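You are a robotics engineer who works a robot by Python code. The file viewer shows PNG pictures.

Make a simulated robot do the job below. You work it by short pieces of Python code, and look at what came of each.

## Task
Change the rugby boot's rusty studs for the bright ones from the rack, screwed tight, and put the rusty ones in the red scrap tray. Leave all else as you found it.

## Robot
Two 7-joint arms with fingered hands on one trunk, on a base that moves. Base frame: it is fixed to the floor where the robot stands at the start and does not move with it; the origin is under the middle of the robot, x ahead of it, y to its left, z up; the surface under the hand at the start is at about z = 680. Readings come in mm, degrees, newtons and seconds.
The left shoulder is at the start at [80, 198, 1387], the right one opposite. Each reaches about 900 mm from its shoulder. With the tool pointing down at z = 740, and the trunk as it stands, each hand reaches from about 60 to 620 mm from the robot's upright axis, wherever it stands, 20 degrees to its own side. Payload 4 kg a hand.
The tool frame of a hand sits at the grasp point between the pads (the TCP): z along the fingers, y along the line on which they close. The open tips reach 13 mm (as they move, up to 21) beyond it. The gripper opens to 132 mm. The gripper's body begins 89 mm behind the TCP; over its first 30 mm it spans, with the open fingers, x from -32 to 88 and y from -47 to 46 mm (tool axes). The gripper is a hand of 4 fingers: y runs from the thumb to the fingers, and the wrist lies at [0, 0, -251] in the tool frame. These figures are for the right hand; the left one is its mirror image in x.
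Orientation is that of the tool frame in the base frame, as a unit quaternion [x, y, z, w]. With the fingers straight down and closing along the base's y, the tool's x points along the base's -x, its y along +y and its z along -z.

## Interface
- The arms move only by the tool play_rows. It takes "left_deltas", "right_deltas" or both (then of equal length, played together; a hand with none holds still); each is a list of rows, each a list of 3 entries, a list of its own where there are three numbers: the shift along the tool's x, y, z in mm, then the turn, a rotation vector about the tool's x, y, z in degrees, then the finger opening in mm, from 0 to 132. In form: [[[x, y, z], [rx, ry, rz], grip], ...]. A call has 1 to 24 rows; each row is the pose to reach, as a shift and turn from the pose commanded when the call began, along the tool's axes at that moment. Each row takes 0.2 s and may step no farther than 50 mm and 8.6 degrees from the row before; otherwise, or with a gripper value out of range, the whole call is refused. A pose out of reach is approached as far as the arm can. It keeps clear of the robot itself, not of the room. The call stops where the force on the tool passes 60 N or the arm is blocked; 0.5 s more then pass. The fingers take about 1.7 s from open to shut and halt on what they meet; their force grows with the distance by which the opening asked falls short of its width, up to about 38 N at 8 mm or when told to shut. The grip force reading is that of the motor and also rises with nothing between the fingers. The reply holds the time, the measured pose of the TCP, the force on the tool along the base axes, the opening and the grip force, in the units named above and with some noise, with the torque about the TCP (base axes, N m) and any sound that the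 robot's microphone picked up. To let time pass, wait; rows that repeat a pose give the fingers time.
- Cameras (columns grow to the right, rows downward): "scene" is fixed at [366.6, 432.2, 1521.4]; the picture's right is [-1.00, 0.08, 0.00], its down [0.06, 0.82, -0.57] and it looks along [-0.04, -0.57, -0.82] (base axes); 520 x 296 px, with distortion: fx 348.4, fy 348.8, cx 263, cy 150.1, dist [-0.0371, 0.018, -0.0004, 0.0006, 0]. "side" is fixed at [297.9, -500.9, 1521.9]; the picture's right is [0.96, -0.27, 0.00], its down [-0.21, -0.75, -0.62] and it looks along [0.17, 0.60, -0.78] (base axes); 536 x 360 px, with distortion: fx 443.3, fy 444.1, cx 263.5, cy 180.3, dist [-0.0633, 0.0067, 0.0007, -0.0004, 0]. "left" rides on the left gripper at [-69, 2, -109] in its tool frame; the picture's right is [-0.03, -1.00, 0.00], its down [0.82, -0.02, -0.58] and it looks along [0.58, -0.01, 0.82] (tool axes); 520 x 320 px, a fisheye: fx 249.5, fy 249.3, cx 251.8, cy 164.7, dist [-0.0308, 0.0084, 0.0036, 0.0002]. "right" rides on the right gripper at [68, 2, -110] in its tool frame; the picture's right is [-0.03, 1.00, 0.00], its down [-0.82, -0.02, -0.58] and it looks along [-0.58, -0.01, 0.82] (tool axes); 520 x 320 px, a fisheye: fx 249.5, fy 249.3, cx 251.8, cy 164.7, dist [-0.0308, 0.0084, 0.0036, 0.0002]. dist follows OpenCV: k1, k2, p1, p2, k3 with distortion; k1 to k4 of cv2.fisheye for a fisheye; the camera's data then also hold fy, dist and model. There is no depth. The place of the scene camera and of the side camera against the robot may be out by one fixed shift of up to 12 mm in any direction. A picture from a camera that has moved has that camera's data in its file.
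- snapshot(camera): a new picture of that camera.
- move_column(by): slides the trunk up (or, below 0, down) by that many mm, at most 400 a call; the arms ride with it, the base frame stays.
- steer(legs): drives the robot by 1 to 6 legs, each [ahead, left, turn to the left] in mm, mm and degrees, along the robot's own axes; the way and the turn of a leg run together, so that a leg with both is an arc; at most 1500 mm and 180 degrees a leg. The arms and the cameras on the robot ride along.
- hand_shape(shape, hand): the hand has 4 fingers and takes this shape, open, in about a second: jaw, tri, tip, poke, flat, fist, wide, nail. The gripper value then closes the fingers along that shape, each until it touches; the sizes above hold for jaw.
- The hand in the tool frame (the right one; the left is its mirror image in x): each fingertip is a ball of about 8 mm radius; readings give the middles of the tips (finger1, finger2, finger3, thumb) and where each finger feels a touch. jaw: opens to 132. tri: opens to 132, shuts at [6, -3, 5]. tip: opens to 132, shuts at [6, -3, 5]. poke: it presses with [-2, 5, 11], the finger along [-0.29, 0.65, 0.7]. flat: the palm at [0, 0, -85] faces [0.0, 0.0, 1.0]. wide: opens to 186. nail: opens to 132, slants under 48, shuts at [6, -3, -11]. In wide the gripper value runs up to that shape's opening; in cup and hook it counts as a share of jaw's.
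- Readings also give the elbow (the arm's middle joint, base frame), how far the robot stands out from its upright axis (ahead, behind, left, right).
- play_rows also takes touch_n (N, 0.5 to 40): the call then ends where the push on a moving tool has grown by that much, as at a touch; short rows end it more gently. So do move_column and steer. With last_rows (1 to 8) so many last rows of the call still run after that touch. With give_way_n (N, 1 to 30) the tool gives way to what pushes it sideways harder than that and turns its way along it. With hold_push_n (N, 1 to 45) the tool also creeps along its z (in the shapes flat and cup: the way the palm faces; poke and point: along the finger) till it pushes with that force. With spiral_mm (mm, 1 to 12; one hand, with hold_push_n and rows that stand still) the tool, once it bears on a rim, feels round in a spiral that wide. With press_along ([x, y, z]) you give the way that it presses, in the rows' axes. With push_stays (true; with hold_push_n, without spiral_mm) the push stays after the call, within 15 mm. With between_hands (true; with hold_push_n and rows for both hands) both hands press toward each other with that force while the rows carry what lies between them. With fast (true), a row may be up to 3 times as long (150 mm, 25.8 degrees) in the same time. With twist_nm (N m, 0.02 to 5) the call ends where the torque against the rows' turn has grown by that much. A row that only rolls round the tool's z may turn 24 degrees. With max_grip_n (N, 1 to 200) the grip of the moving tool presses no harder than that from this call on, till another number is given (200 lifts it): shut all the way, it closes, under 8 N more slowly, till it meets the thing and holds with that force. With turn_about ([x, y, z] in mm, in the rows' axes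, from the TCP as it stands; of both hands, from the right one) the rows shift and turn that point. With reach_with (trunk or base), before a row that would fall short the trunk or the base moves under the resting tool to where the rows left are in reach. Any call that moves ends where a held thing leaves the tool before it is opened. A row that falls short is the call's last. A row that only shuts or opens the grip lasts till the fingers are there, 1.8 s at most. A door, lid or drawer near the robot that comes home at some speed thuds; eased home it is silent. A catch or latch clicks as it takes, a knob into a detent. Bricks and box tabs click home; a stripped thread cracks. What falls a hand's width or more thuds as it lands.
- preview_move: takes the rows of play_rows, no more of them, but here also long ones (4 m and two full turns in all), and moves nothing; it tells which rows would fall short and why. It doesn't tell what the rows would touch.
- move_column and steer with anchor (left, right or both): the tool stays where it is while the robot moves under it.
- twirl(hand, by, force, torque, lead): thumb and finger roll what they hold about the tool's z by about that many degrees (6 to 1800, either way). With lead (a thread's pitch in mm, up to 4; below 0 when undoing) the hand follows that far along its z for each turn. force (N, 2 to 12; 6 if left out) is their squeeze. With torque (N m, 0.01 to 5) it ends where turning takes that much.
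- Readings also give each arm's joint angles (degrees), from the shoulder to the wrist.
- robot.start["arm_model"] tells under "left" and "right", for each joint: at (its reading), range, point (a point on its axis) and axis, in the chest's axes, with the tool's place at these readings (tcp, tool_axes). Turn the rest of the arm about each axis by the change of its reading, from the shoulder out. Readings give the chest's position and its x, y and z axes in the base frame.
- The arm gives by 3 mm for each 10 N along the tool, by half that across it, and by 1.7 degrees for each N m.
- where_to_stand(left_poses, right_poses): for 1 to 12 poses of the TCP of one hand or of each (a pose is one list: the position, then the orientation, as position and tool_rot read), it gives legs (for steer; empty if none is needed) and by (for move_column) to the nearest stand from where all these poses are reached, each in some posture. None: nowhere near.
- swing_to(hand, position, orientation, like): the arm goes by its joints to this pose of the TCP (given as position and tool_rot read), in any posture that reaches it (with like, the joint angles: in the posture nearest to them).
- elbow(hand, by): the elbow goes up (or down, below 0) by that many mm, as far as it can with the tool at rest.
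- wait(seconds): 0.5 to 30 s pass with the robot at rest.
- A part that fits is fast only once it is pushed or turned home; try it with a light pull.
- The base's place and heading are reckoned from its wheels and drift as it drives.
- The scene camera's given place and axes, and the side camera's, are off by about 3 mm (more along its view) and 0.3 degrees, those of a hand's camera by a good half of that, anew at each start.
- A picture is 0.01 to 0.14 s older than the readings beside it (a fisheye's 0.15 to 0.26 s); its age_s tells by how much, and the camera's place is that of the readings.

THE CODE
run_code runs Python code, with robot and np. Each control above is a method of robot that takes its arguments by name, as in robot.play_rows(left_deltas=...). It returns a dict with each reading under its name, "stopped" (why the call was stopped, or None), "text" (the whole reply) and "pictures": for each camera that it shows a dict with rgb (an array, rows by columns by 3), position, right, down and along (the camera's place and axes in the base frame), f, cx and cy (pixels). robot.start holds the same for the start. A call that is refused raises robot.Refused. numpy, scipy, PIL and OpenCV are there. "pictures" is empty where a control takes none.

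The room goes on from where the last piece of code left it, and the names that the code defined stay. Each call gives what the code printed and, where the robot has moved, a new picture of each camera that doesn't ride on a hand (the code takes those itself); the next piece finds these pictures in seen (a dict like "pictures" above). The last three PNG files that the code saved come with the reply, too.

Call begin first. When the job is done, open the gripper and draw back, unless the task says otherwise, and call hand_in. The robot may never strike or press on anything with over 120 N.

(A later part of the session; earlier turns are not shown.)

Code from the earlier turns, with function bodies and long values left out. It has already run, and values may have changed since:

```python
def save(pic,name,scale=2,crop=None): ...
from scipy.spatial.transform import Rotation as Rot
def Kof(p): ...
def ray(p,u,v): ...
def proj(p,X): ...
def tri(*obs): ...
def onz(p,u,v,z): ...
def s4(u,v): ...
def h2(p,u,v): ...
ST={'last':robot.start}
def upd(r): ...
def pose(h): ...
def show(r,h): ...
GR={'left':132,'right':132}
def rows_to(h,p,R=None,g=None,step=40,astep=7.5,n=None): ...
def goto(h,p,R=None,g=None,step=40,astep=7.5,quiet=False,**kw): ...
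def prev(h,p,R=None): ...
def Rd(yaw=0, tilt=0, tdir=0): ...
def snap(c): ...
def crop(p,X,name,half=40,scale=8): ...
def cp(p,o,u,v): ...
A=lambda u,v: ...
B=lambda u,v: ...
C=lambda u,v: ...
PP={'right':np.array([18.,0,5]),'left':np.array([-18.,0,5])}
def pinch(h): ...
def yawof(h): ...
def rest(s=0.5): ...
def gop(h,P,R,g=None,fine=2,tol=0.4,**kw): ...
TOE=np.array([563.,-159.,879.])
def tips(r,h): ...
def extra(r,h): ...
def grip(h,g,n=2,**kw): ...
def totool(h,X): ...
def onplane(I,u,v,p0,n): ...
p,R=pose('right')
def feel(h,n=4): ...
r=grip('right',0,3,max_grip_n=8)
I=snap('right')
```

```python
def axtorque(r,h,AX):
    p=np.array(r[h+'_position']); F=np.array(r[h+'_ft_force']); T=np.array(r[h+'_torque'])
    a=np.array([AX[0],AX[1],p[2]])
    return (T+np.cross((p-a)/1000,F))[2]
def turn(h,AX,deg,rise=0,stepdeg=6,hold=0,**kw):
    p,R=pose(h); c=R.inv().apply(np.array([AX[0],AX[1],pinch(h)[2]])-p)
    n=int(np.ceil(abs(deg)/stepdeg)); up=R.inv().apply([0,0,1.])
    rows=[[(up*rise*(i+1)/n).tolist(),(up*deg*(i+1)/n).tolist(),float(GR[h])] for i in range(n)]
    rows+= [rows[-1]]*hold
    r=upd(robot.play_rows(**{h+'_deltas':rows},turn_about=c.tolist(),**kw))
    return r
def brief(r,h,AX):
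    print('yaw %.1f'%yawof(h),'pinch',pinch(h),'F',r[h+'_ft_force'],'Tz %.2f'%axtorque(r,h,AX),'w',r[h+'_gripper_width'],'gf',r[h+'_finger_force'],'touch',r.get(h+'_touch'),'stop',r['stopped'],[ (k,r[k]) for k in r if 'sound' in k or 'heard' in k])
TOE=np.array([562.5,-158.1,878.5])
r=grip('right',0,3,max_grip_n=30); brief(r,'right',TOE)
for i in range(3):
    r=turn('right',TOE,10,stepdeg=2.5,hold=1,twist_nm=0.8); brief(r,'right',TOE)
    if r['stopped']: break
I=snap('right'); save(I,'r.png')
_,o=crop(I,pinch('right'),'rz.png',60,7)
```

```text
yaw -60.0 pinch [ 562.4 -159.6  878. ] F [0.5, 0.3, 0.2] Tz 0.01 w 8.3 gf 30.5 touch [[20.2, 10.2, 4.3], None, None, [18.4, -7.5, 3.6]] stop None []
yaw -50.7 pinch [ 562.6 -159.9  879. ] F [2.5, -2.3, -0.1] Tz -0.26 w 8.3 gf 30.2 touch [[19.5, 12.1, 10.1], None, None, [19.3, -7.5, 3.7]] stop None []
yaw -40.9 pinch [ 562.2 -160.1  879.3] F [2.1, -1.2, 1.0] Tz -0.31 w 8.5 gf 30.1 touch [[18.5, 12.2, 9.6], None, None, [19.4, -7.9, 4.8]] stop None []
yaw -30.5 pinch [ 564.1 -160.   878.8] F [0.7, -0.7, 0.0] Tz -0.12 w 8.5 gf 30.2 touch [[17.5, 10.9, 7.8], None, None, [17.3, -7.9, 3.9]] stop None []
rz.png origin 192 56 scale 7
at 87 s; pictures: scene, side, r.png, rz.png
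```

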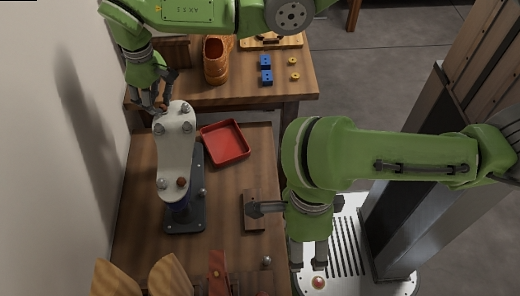

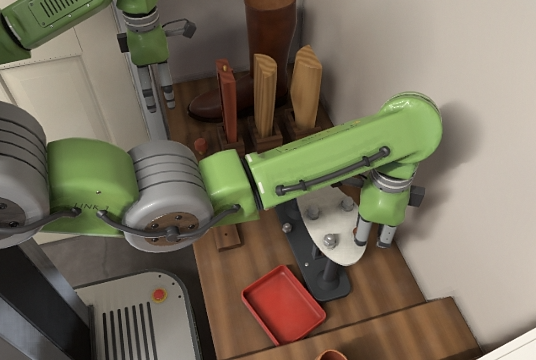

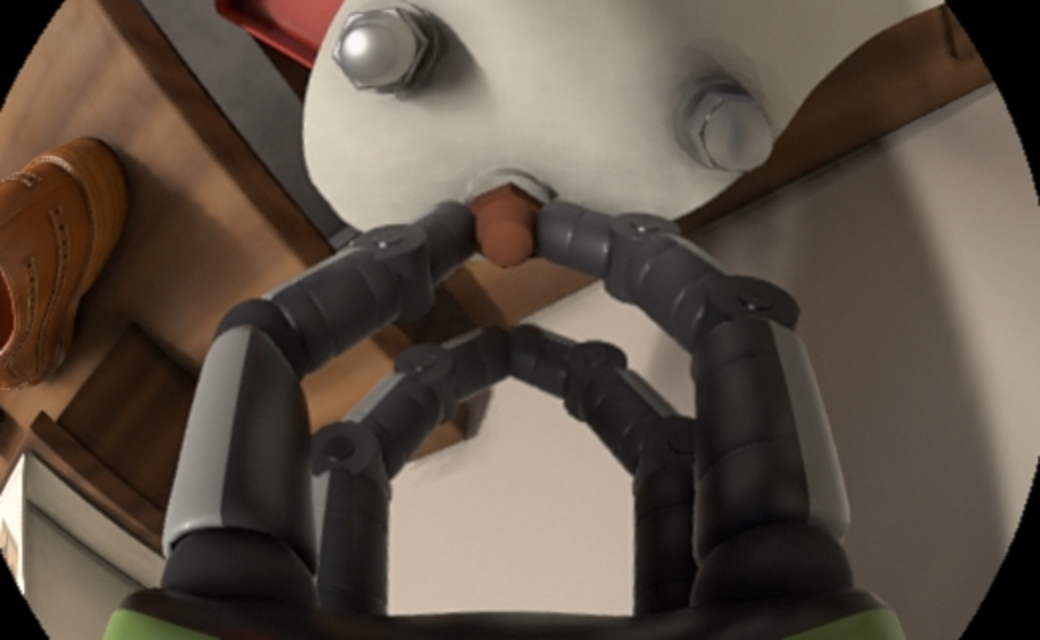

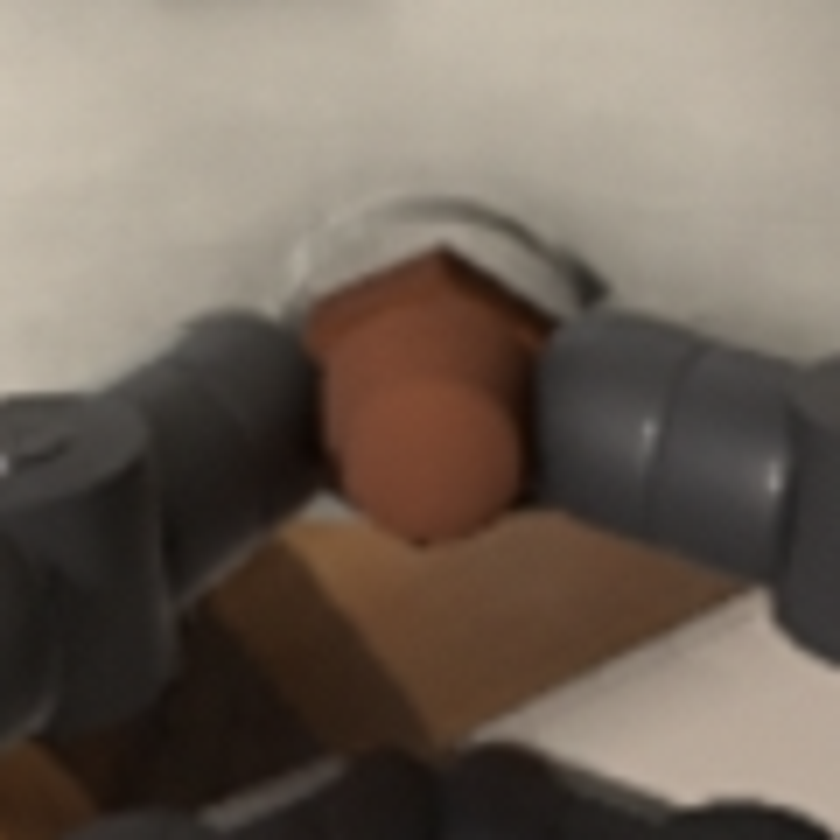

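```python
def shift(h,d,n=1,hold=0,**kw):
    p,R=pose(h); dd=R.inv().apply(np.array(d,float))
    rows=[[(dd*(i+1)/n).tolist(),[0,0,0],float(GR[h])] for i in range(n)]; rows+=[rows[-1]]*hold
    return upd(robot.play_rows(**{h+'_deltas':rows},**kw))
r=turn('right',TOE,30,rise=0.8,stepdeg=5,hold=1,twist_nm=0.6); brief(r,'right',TOE)
r=turn('right',TOE,30,rise=0.2,stepdeg=5,hold=1,twist_nm=0.6,max_grip_n=20); brief(r,'right',TOE)
r=turn('right',TOE,60-yawof('right'),rise=0.2,stepdeg=5,hold=1,twist_nm=0.6); brief(r,'right',TOE)
r=rest(); brief(r,'right',TOE)
r=shift('right',[0,0,2],1,3); brief(r,'right',TOE); print(r['right_mean force'])
I=snap('right'); save(I,'r.png')
_,o=crop(I,pinch('right'),'rz.png',60,7)
```

```text
yaw -0.6 pinch [ 564.1 -159.1  879.5] F [1.7, 0.6, -0.2] Tz -0.10 w 8.1 gf 29.6 touch [[19.2, 11.5, 10.0], None, None, [17.7, -7.9, 4.6]] stop None []
yaw 29.9 pinch [ 563.7 -157.2  879.4] F [-0.8, -2.8, -0.2] Tz -0.06 w 8.1 gf 19.8 touch [[18.6, 10.1, 5.7], None, None, [17.9, -8.4, 4.9]] stop None []
yaw 60.0 pinch [ 564.2 -157.3  878.5] F [1.2, -0.3, -0.6] Tz -0.04 w 7.7 gf 20.0 touch [[17.9, 9.6, 5.9], None, None, [18.6, -7.6, 4.7]] stop None []
yaw 60.0 pinch [ 564.3 -157.3  878.4] F [0.9, 0.7, 0.1] Tz -0.02 w 7.7 gf 19.8 touch [[17.3, 9.4, 6.2], None, None, [17.8, -7.7, 5.7]] stop None []
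yaw 60.0 pinch [ 564.4 -157.8  880.2] F [0.3, -0.4, -4.8] Tz 0.00 w 7.7 gf 19.5 touch [[18.7, 10.5, 4.9], None, None, [18.8, -7.3, 5.1]] stop None []
[0.18, -0.37, -3.79]
rz.png origin 189 57 scale 7
at 95 s; pictures: scene, side, r.png, rz.png
```

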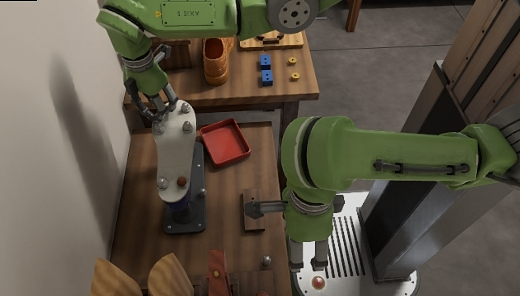

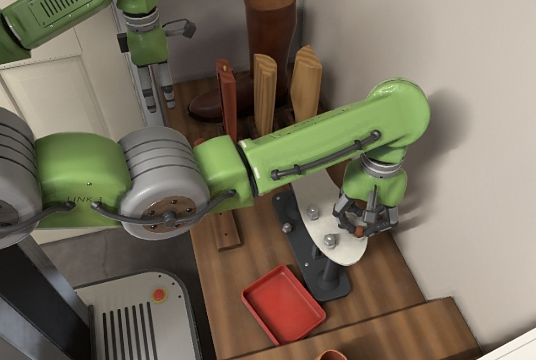

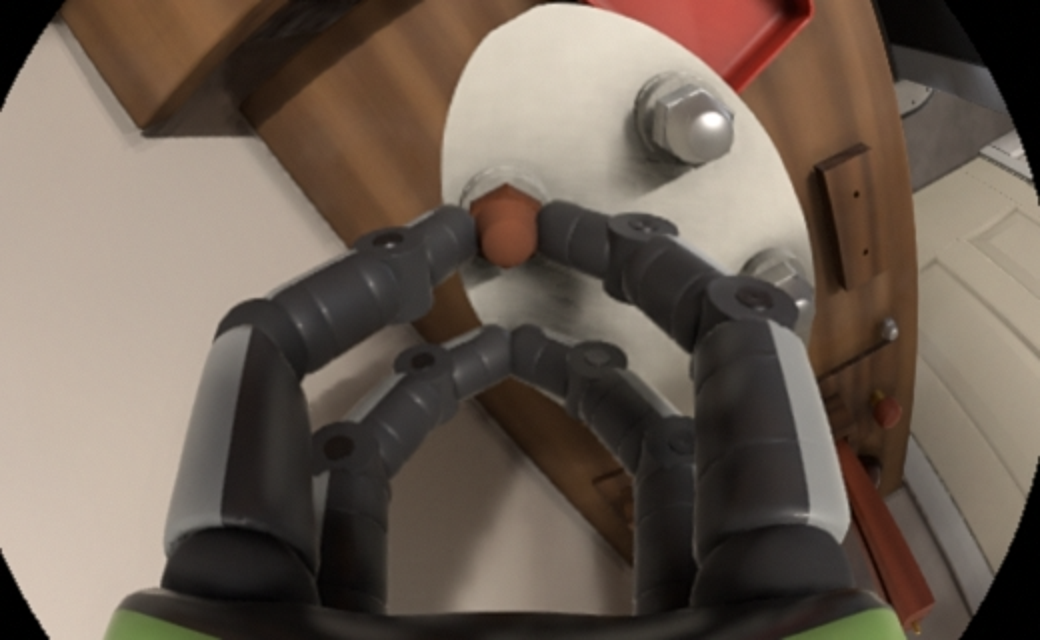

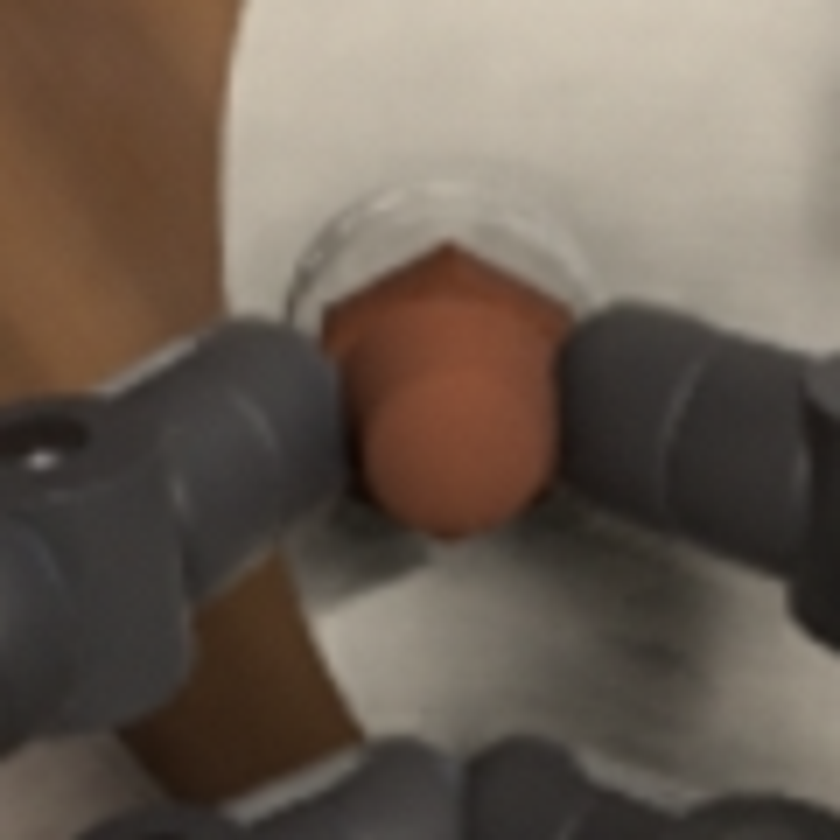

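```python
def back(h,AX,z,yaw,g=30):
    grip(h,g,2)
    d=yaw-yawof(h)
    if abs(d)>1: turn(h,AX,d,stepdeg=8)
    return gopq(h,[AX[0],AX[1],z],Rd(yaw),g)
def gopq(h,P,R,g,n=2,tol=0.8):
    for i in range(n):
        r=rest()
        if np.linalg.norm(pinch(h)-P)<tol and (pose(h)[1].inv()*R).magnitude()<np.radians(0.6): return r
        r=goto(h,np.array(P)-R.apply(PP[h]),R,g,quiet=True)
    return rest()
def undo_stroke(h,AX,z,y0,y1,gf=15,rise=0.5):
    back(h,AX,z,y0)
    r=grip(h,0,3,max_grip_n=gf); brief(r,h,AX)
    t=r.get(h+'_touch')
    if not t or t[0] is None or t[3] is None: print('no pinch'); return None
    r=turn(h,AX,y1-y0,rise=rise,stepdeg=6,hold=2,twist_nm=0.6); brief(r,h,AX)
    if r['stopped']: return None
    r=shift(h,[0,0,2],1,4); brief(r,h,AX); f=r[h+'_mean force'][2]; print('   pull',f)
    return f
z=879.0; nst=1
for k in range(3):
    f=undo_stroke('right',[562.8,-158.3],z,-60,60); nst+=1; z+=0.4
    if f is None or f>-1.2: break
I=snap('right'); save(I,'r.png')
_,o=crop(I,pinch('right'),'rz.png',60,7)
```

```text
yaw -60.1 pinch [ 562.9 -158.3  879.8] F [-0.4, -1.1, 0.4] Tz 0.01 w 9.1 gf 13.3 touch [None, None, None, [18.5, -8.8, 5.1]] stop None []
no pinch
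rz.png origin 192 57 scale 7
at 106 s; pictures: scene, side, r.png, rz.png
```

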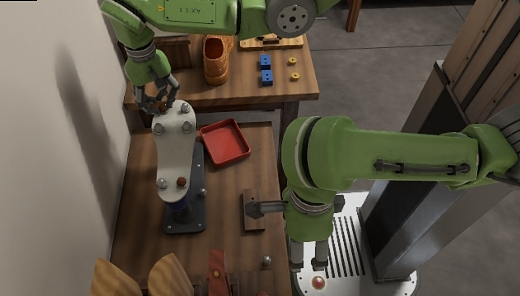

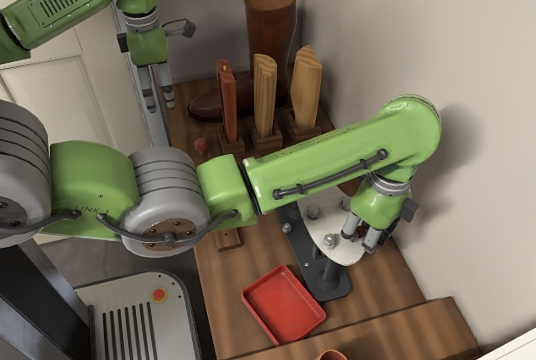

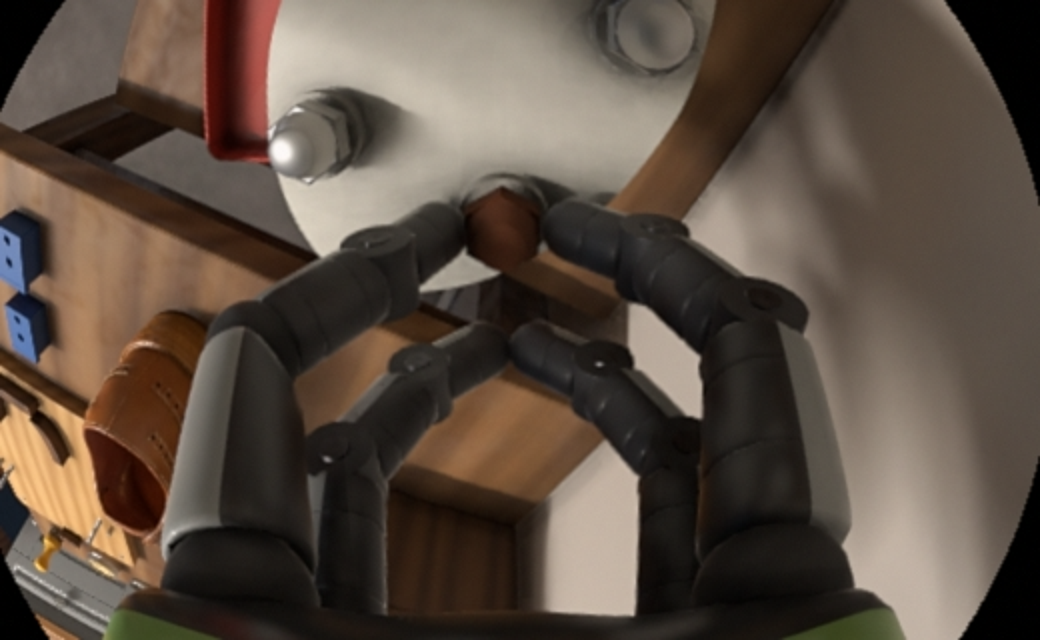

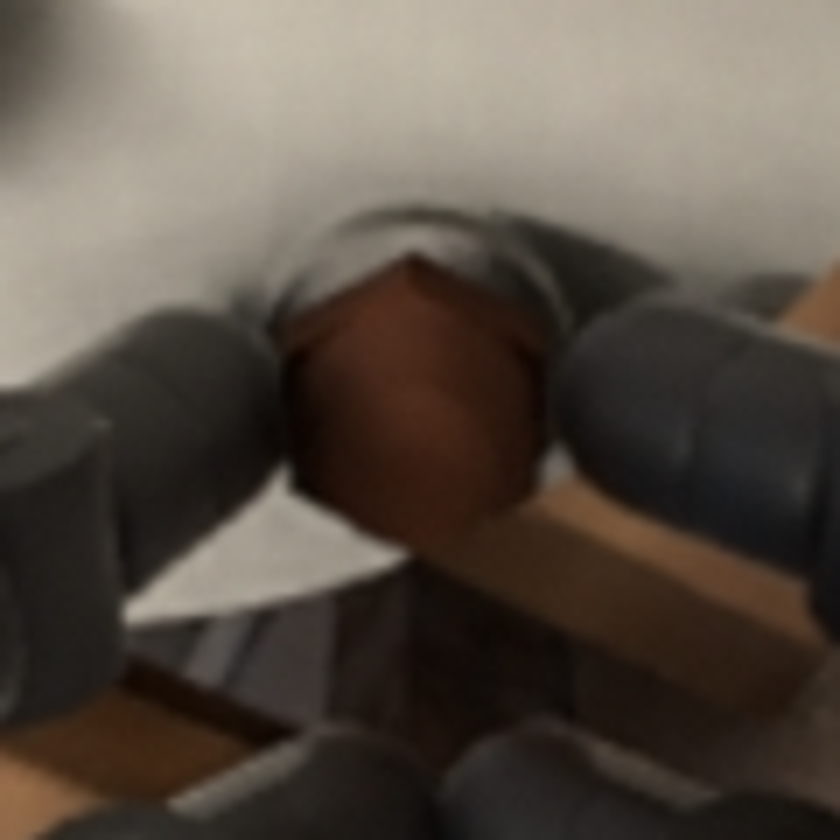

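```python
for i in range(3):
    r=rest(); brief(r,'right',TOE); print(r['right_fingertips'])
```

```text
yaw -60.1 pinch [ 562.8 -158.4  879.4] F [0.3, -0.4, -0.8] Tz -0.03 w 8.4 gf 15.1 touch [[18.7, 8.5, 3.7], None, None, [17.8, -8.4, 5.1]] stop None []
[[17.8, 14.5, 4.6], [-18.0, 6.2, 5.2], [-18.3, -3.8, 4.1], [19.8, -14.4, 4.7]]
yaw -60.1 pinch [ 562.8 -158.4  879.4] F [-1.4, -1.0, -0.6] Tz 0.01 w 8.9 gf 15.0 touch [[19.3, 8.4, 4.1], None, None, [18.3, -8.6, 5.2]] stop None []
[[17.8, 14.5, 4.6], [-18.0, 6.2, 5.2], [-18.3, -3.8, 4.1], [19.8, -14.4, 4.7]]
yaw -60.1 pinch [ 562.8 -158.4  879.4] F [-1.7, -0.9, 0.4] Tz -0.03 w 8.9 gf 14.7 touch [[18.7, 9.7, 3.8], None, None, [17.8, -9.1, 4.9]] stop None []
[[17.8, 14.5, 4.6], [-18.0, 6.2, 5.2], [-18.3, -3.8, 4.1], [19.8, -14.4, 4.7]]
at 108 s; pictures: scene, side
```

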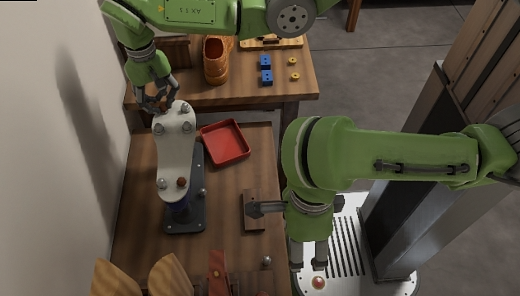

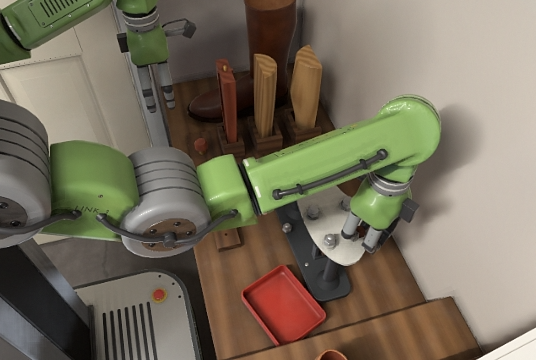

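```python
def pinched(r,h):
    t=r.get(h+'_touch'); return bool(t) and t[0] is not None and t[3] is not None
def close(h,gf):
    grip(h,0,3,max_grip_n=gf)
    for i in range(4):
        r=rest()
        if pinched(r,h): break
    return r
def undo_stroke(h,AX,z,y0,y1,gf=15,rise=0.5,regrip=True):
    if regrip: back(h,AX,z,y0)
    r=close(h,gf); brief(r,h,AX)
    if not pinched(r,h): print('no pinch'); return None
    r=turn(h,AX,y1-y0,rise=rise,stepdeg=6,hold=2,twist_nm=0.6); brief(r,h,AX)
    if r['stopped']: return None
    r=shift(h,[0,0,2],1,4); brief(r,h,AX); f=r[h+'_mean force'][2]; print('   pull',f)
    return f
z=879.0; nst=1
for k in range(3):
    f=undo_stroke('right',[562.8,-158.3],z,-60,60,regrip=k>0); nst+=1; z+=0.3
    if f is None or f>-1.2: break
I=snap('right'); save(I,'r.png')
_,o=crop(I,pinch('right'),'rz.png',60,7)
```

```text
yaw -60.1 pinch [ 562.8 -158.4  879.4] F [-0.9, 0.0, -0.1] Tz 0.02 w 8.9 gf 15.3 touch [[19.5, 9.4, 3.8], None, None, [18.1, -9.0, 5.0]] stop None []
yaw 59.8 pinch [ 563.8 -157.8  878.6] F [-1.1, -3.4, -0.3] Tz -0.06 w 8.7 gf 14.8 touch [[18.2, 8.6, 6.0], None, None, [18.4, -9.2, 5.1]] stop None []
yaw 59.8 pinch [ 562.5 -156.9  882. ] F [-0.1, -0.1, -2.0] Tz -0.01 w 8.6 gf 15.2 touch [[19.0, 8.6, 4.5], None, None, [18.3, -9.2, 4.5]] stop None []
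   pull -2.39
yaw -59.9 pinch [ 563.6 -159.2  878.7] F [1.4, 0.9, 0.5] Tz -0.07 w 9.8 gf 15.5 touch [[19.1, 10.3, 6.9], None, None, [17.8, -8.8, 3.8]] stop None []
yaw 60.3 pinch [ 562.3 -157.1  880.1] F [3.0, 2.5, 3.3] Tz -0.06 w 9.0 gf 15.3 touch [[17.3, 10.6, 11.8], None, None, [17.7, -8.9, 5.3]] stop None []
yaw 60.3 pinch [ 562.4 -157.1  880.4] F [2.9, 2.2, -2.1] Tz 0.03 w 9.0 gf 14.7 touch [[18.3, 11.2, 11.4], None, None, [19.6, -8.7, 5.2]] stop None []
   pull -1.64
yaw -59.8 pinch [ 564.5 -157.6  879.1] F [0.3, 1.6, 0.3] Tz 0.06 w 9.9 gf 14.7 touch [[17.6, 8.9, 4.6], None, None, [19.0, -10.0, 3.9]] stop None []
yaw 60.3 pinch [ 561.8 -158.3  879.1] F [3.7, 0.7, 0.5] Tz -0.01 w 10.0 gf 14.9 touch [[18.1, 8.7, 5.7], None, None, [18.7, -10.4, 3.7]] stop None []
yaw 60.3 pinch [ 559.  -158.3  881. ] F [3.6, 1.2, -1.6] Tz -0.03 w 9.1 gf 15.2 touch [[17.9, 8.4, 4.9], None, None, [18.6, -10.1, 5.0]] stop None []
   pull -2.06
rz.png origin 191 52 scale 7
at 147 s; pictures: scene, side, r.png, rz.png
```

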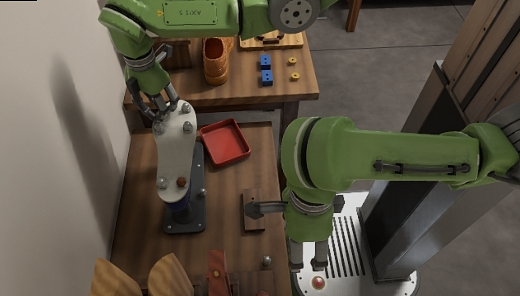

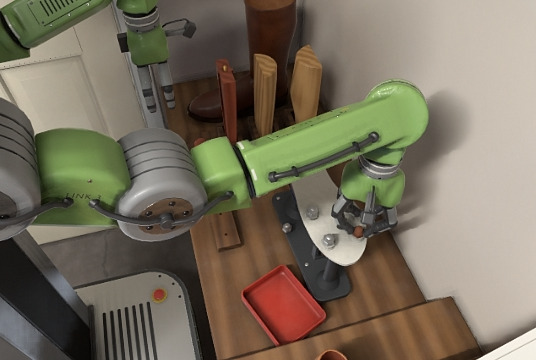

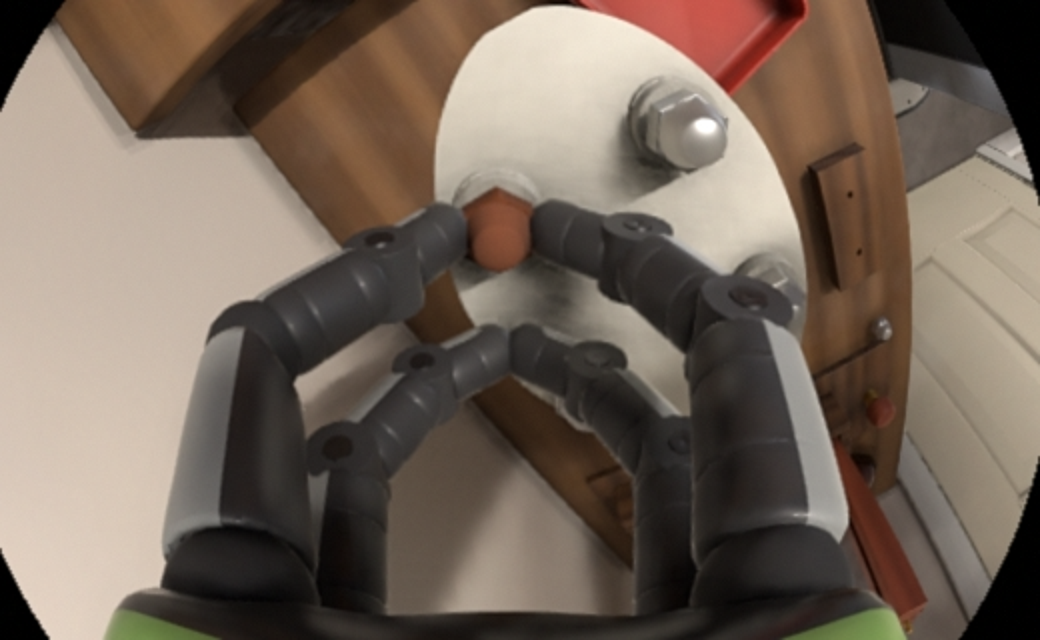

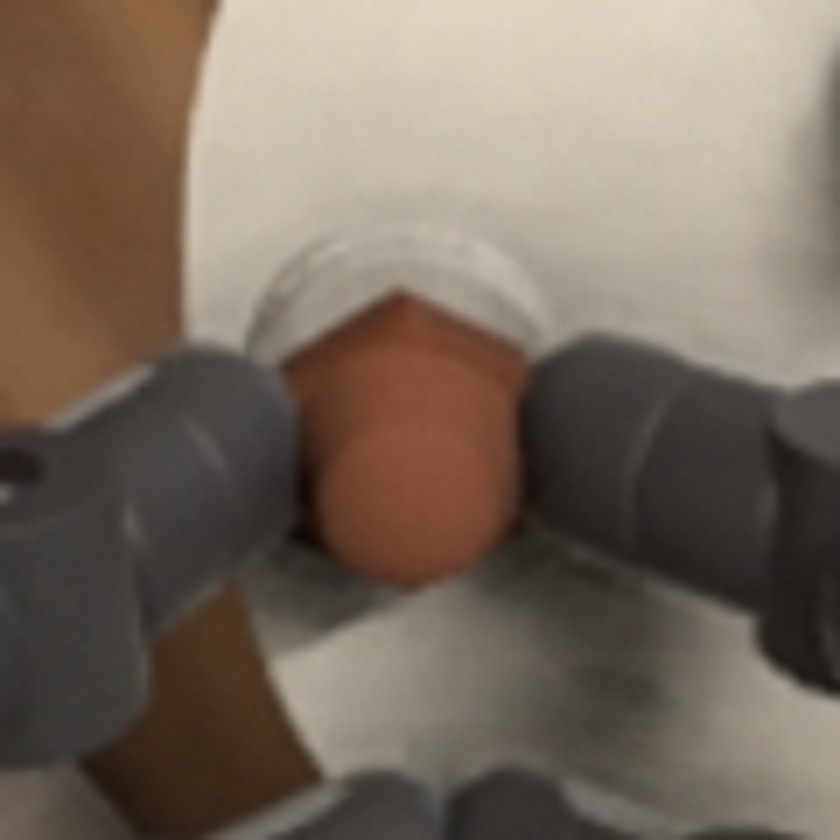

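```python
EST={}
def meas(h,r=None):
    r=r or ST['last']; return np.array(r[h+'_position'],float),Rot.from_quat(r[h+'_tool_rot'])
def reset(h,var=1.0): 
    p,R=meas(h); EST[h]=[p,R,var]
def pose(h): return EST[h][0].copy(),EST[h][1]
def fuse(h,r):
    pm,Rm=meas(h,r); p,R,v=EST[h]
    F=np.array(r.get(h+'_mean force',r[h+'_ft_force']))
    if np.linalg.norm(F)>2.0: return
    if np.linalg.norm(pm-p)>5: print('  (pose reset, off by',pm-p,')'); reset(h); return
    k=v/(v+1.0); EST[h]=[p+k*(pm-p),R*Rot.from_rotvec(k*(R.inv()*Rm).as_rotvec()),v*(1-k)]
def play(h,rows,**kw):
    r=upd(robot.play_rows(**{h+'_deltas':rows},**kw))
    if r['stopped'] or 'hold_push_n' in kw or 'give_way_n' in kw: reset(h); return r
    p,R,v=EST[h]; d=np.array(rows[-1][0],float); Q=Rot.from_rotvec(rows[-1][1],degrees=True)
    c=np.array(kw.get('turn_about',[0,0,0]),float)
    moved=np.linalg.norm(d)+np.degrees(Q.magnitude())>1e-6
    EST[h]=[p+R.apply(c+d-Q.apply(c)),R*Q,v+(0.01+0.001*np.linalg.norm(d) if moved else 0)]
    if moved and len(rows)>2 and rows[-1][:2]==rows[-3][:2]: fuse(h,r)
    return r
def goto(h,p,R=None,g=None,step=40,astep=7.5,quiet=False,**kw):
    if g is not None: GR[h]=g
    if R is None: R=pose(h)[1]
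    while True:
        rows=rows_to(h,p,R,g,step,astep)
        last=len(rows)<=22
        r=play(h,rows+[rows[-1]]*2 if last else rows[:22],**kw)
        if last or r['stopped']: break
    if not quiet: show(r,h)
    return r
def gop(h,P,R,g=None,quiet=False,**kw):
    r=goto(h,np.array(P,float)-R.apply(PP[h]),R,g,quiet=True,**kw)
    if not quiet or r['stopped']: print('pinch',pinch(h),'yaw %.1f'%yawof(h)); show(r,h)
    return r
def grip(h,g,n=2,**kw):
    GR[h]=g; return play(h,[[[0,0,0],[0,0,0],g]]*n,**kw)
def shift(h,d,n=1,hold=0,**kw):
    p,R=pose(h); dd=R.inv().apply(np.array(d,float))
    rows=[[(dd*(i+1)/n).tolist(),[0,0,0],float(GR[h])] for i in range(n)]; rows+=[rows[-1]]*hold
    return play(h,rows,**kw)
def turn(h,AX,deg,rise=0,stepdeg=6,hold=0,**kw):
    p,R=pose(h); c=R.inv().apply(np.array([AX[0],AX[1],pinch(h)[2]])-p)
    n=int(np.ceil(abs(deg)/stepdeg)); up=R.inv().apply([0,0,1.])
    rows=[[(up*rise*(i+1)/n).tolist(),(up*deg*(i+1)/n).tolist(),float(GR[h])] for i in range(n)]
    rows+= [rows[-1]]*hold
    return play(h,rows,turn_about=c.tolist(),**kw)
def back(h,AX,z,yaw,g=30):
    grip(h,g,2)
    d=yaw-yawof(h)
    if abs(d)>1: turn(h,AX,d,stepdeg=8,hold=2)
    return gop(h,[AX[0],AX[1],z],Rd(yaw),g,quiet=True)
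rest(); reset('left'); reset('right')
grip('right',30,2); rest(); reset('right')
ms=[]
for d in [1,-1,1,-1,1,-1]:
    r=shift('right',[0,0,d],1,3); pm,Rm=meas('right'); print(pm,pose('right')[0])
z=880.3
for k in range(3):
    f=undo_stroke('right',[562.8,-158.3],z,-60,60); nst+=1; z+=0.3
    if f is None or f>-1.2: break
I=snap('right'); save(I,'r.png')
_,o=crop(I,pinch('right'),'rz.png',60,7)
```

```text
[ 570.2 -142.2  888.2] [ 569.1 -142.3  887.8]
[ 568.8 -141.8  886.4] [ 569.  -142.2  886.6]
[ 567.9 -142.8  886.6] [ 568.7 -142.3  887.4]
[ 568.9 -142.8  887.5] [ 568.7 -142.4  886.6]
[ 568.4 -142.6  887.1] [ 568.7 -142.5  887.5]
[ 570.3 -142.8  886.4] [ 568.9 -142.5  886.5]
yaw -60.0 pinch [ 562.9 -158.4  880.2] F [0.1, 1.5, 0.0] Tz 0.05 w 9.8 gf 15.1 touch [[18.0, 9.4, 5.3], None, None, [19.1, -9.0, 3.8]] stop None []
yaw 60.0 pinch [ 562.8 -158.1  880.7] F [0.1, 0.1, 0.0] Tz -0.03 w 9.4 gf 15.1 touch [[18.5, 8.9, 4.9], None, None, [18.9, -8.8, 3.8]] stop None []
yaw 60.0 pinch [ 562.8 -158.1  882.7] F [0.0, -0.3, -4.2] Tz -0.02 w 9.3 gf 14.8 touch [[17.9, 9.9, 5.3], None, None, [19.3, -8.3, 3.7]] stop None []
   pull -2.91
yaw -60.0 pinch [ 562.8 -158.2  880.6] F [0.5, 0.4, 0.6] Tz 0.04 w 10.0 gf 14.5 touch [[17.2, 8.8, 4.8], None, None, [19.8, -8.9, 3.1]] stop None []
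yaw 60.0 pinch [ 562.9 -158.2  880.9] F [-0.3, 0.1, 0.3] Tz -0.04 w 10.1 gf 15.4 touch [[19.2, 8.4, 5.4], None, None, [19.4, -9.5, 4.1]] stop None []
yaw 60.0 pinch [ 562.9 -158.2  882.9] F [0.0, 0.2, -2.5] Tz 0.00 w 9.7 gf 14.8 touch [[19.2, 8.9, 5.1], None, None, [18.4, -9.6, 4.8]] stop None []
   pull -2.18
yaw -60.0 pinch [ 562.8 -158.4  880.8] F [0.5, -0.8, 0.7] Tz 0.00 w 7.1 gf 14.6 touch [[19.3, 9.8, 4.7], None, None, [18.0, -7.7, 6.2]] stop None []
yaw 60.0 pinch [ 562.9 -158.3  881.2] F [0.8, -1.2, 0.2] Tz 0.01 w 8.1 gf 15.3 touch [[18.9, 10.6, 5.0], None, None, [18.2, -8.6, 5.2]] stop None []
yaw 60.0 pinch [ 562.9 -158.3  883.2] F [0.3, -0.5, -4.0] Tz 0.00 w 8.1 gf 15.4 touch [[19.1, 9.6, 5.2], None, None, [17.7, -7.8, 5.4]] stop None []
   pull -3.73
rz.png origin 190 57 scale 7
at 195 s; pictures: scene, side, r.png, rz.png
```

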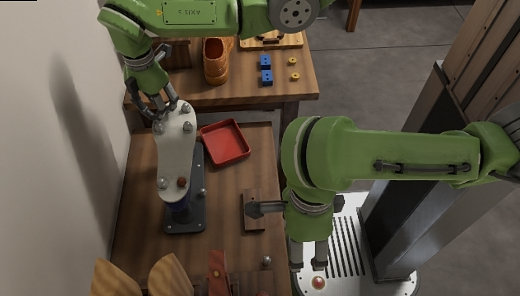

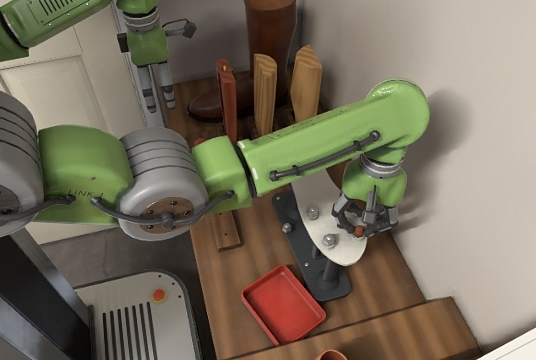

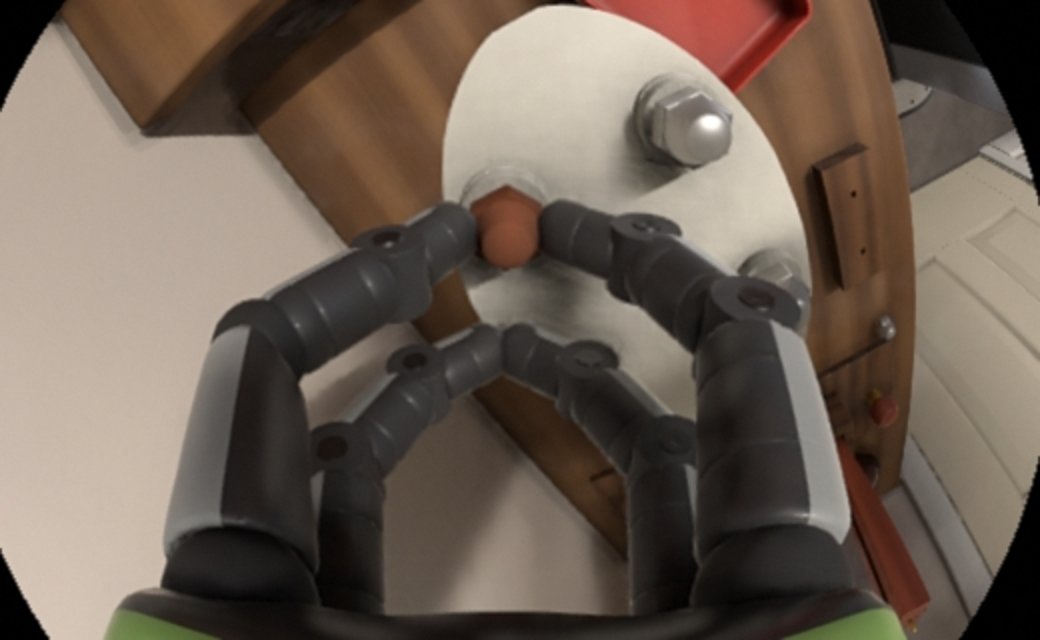

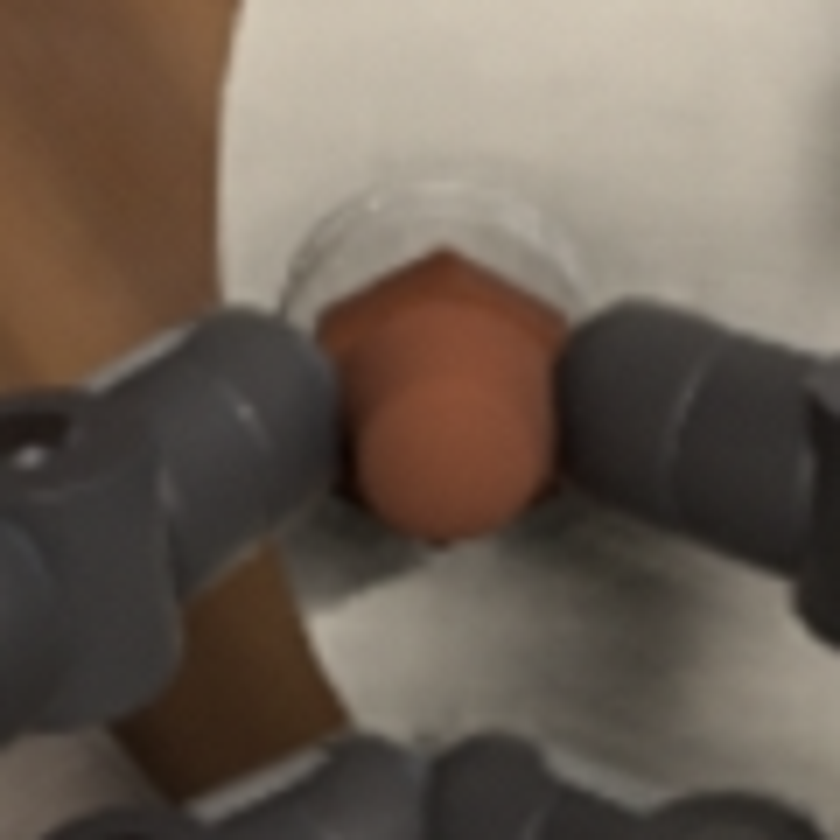

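```python
for k in range(5):
    f=undo_stroke('right',[562.8,-158.3],z,-60,60,rise=0.35); nst+=1; z+=0.3
    if f is None or f>-1.2: break
print(nst,z)
I=snap('right'); save(I,'r.png')
_,o=crop(I,pinch('right'),'rz.png',60,7)
```

```text
yaw -60.0 pinch [ 562.7 -158.3  881.2] F [-0.5, 0.4, 0.5] Tz -0.01 w 8.8 gf 14.9 touch [[19.2, 10.6, 4.9], None, None, [18.1, -8.7, 5.6]] stop None []
yaw 60.0 pinch [ 562.8 -158.3  881.4] F [0.2, -1.1, -0.7] Tz -0.00 w 8.9 gf 15.0 touch [[18.8, 10.5, 3.4], None, None, [18.0, -9.0, 5.1]] stop None []
yaw 60.0 pinch [ 562.8 -158.3  883.4] F [0.8, 1.8, -4.7] Tz -0.05 w 7.3 gf 15.0 touch [[19.7, 10.7, 3.7], None, None, [18.1, -7.4, 5.1]] stop None []
   pull -4.33
yaw -60.0 pinch [ 563.  -158.2  881.7] F [-0.1, -0.3, 0.4] Tz -0.00 w 8.3 gf 15.0 touch [[19.2, 10.0, 5.2], None, None, [18.3, -8.5, 4.6]] stop None []
yaw 60.0 pinch [ 562.6 -158.1  882. ] F [1.6, -0.6, -0.6] Tz -0.05 w 8.1 gf 14.8 touch [[19.2, 10.0, 5.2], None, None, [18.0, -9.2, 5.4]] stop None []
yaw 60.0 pinch [ 562.6 -158.1  884. ] F [-0.4, -0.4, -2.6] Tz -0.06 w 8.0 gf 15.0 touch [[19.6, 9.7, 5.1], None, None, [18.2, -8.9, 5.3]] stop None []
   pull -2.15
yaw -60.0 pinch [ 562.7 -158.4  881.8] F [0.4, 0.3, 0.1] Tz -0.04 w 11.4 gf 15.1 touch [[19.0, 9.0, 4.7], None, None, [17.8, -8.4, 5.9]] stop None []
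yaw 60.0 pinch [ 563.  -158.3  882.1] F [0.5, 0.8, 2.0] Tz -0.03 w 11.3 gf 15.0 touch [[18.9, 9.2, 5.3], None, None, [17.3, -9.2, 4.8]] stop None []
yaw 60.0 pinch [ 563.  -158.4  884.2] F [0.4, 0.5, -1.8] Tz -0.04 w 11.0 gf 15.3 touch [[18.4, 8.4, 4.9], None, None, [17.7, -8.4, 5.7]] stop None []
   pull -1.59
yaw -60.0 pinch [ 562.9 -158.5  882.1] F [0.0, 0.1, -0.7] Tz -0.02 w 10.5 gf 14.7 touch [[19.3, 10.4, 2.6], None, None, [18.9, -8.1, 3.1]] stop None []
yaw 60.0 pinch [ 562.9 -158.   882.4] F [0.4, 0.2, -0.6] Tz -0.03 w 9.8 gf 14.6 touch [[18.5, 10.3, 4.1], None, None, [17.8, -9.1, 4.5]] stop None []
yaw 60.0 pinch [ 562.9 -158.   884.4] F [-0.1, -0.2, -2.3] Tz -0.03 w 9.7 gf 14.9 touch [[18.6, 10.1, 4.6], None, None, [17.6, -8.7, 4.1]] stop None []
   pull -1.98
yaw -60.0 pinch [ 562.8 -158.1  882.4] F [-1.6, -0.8, 0.1] Tz 0.01 w 7.1 gf 15.3 touch [[19.2, 10.6, 4.8], None, None, [17.9, -8.1, 5.1]] stop None []
yaw 60.0 pinch [ 562.6 -158.4  882.7] F [0.0, -0.5, -0.5] Tz -0.01 w 7.1 gf 15.4 touch [[18.5, 10.0, 5.1], None, None, [18.1, -8.3, 4.8]] stop None []
yaw 60.0 pinch [ 562.6 -158.4  884.7] F [-0.2, -0.7, -2.9] Tz -0.02 w 7.0 gf 14.8 touch [[19.6, 10.1, 5.0], None, None, [18.2, -8.1, 4.6]] stop None []
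   pull -2.35
12 882.6999999999996
rz.png origin 191 56 scale 7
at 265 s; pictures: scene, side, r.png, rz.png
```

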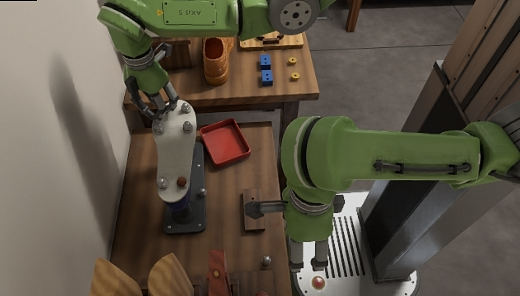

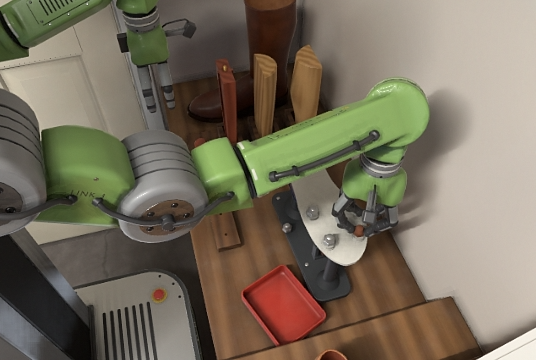

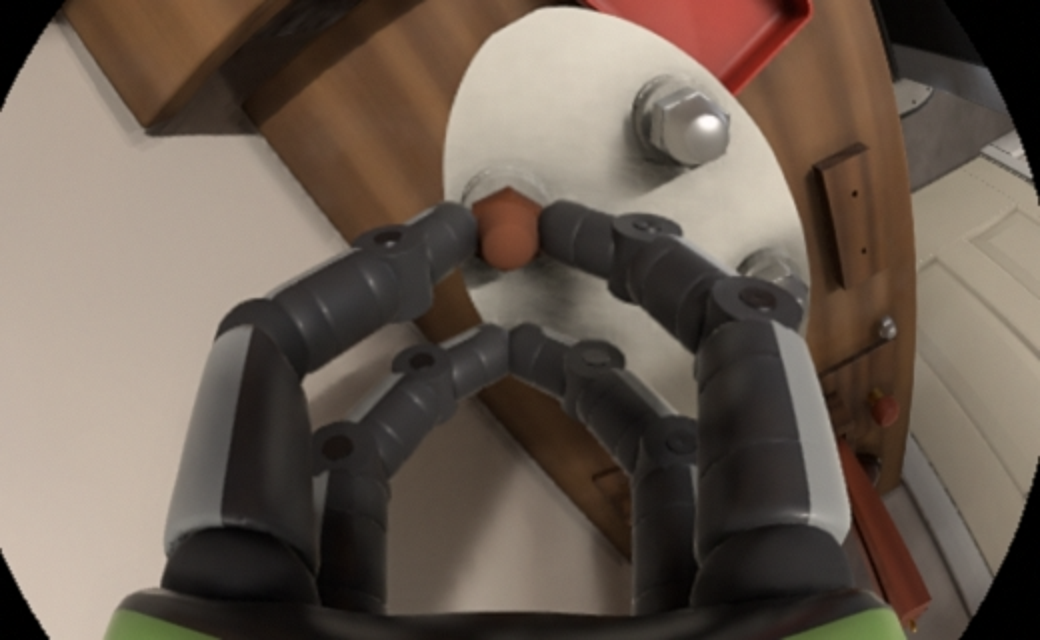

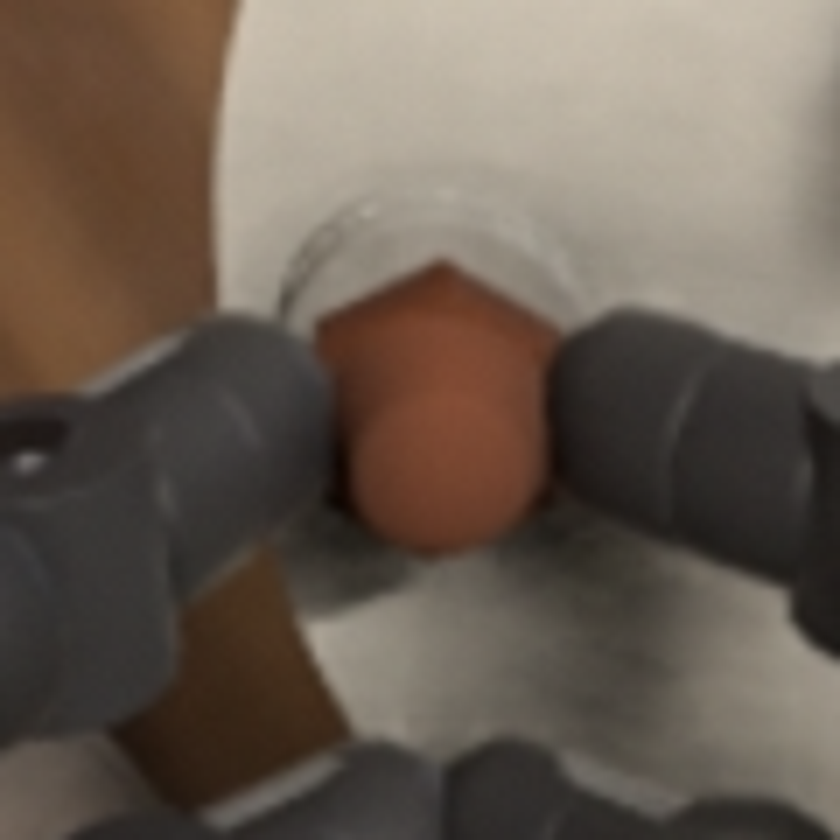

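```python
def undo_stroke(h,AX,z,y0,y1,gf=15,rise=0.35,regrip=True,pull=3,verbose=False):
    if regrip: back(h,AX,z,y0)
    r=close(h,gf)
    if verbose: brief(r,h,AX)
    if not pinched(r,h): print('no pinch'); brief(r,h,AX); return None
    r=turn(h,AX,y1-y0,rise=rise,stepdeg=6,hold=2,twist_nm=0.6); brief(r,h,AX)
    if r['stopped']: return None
    r=shift(h,[0,0,pull],1,3); r=rest(); f=r[h+'_mean force'][2]; print('   pull',f,pinched(r,h))
    return f
for k in range(6):
    f=undo_stroke('right',[562.8,-158.3],z,-60,60,rise=0.35); nst+=1; z+=0.3
    if f is None or f>-1.5: break
print(nst,z)
I=snap('right'); save(I,'r.png')
_,o=crop(I,pinch('right'),'rz.png',60,7)
```

```text
yaw 60.0 pinch [ 562.8 -158.4  883.1] F [1.3, -0.3, -0.4] Tz -0.04 w 9.2 gf 14.8 touch [[19.5, 9.2, 4.2], None, None, [18.3, -8.3, 5.5]] stop None []
   pull -0.36 True
13 882.9999999999995
rz.png origin 190 55 scale 7
at 279 s; pictures: scene, side, r.png, rz.png
```

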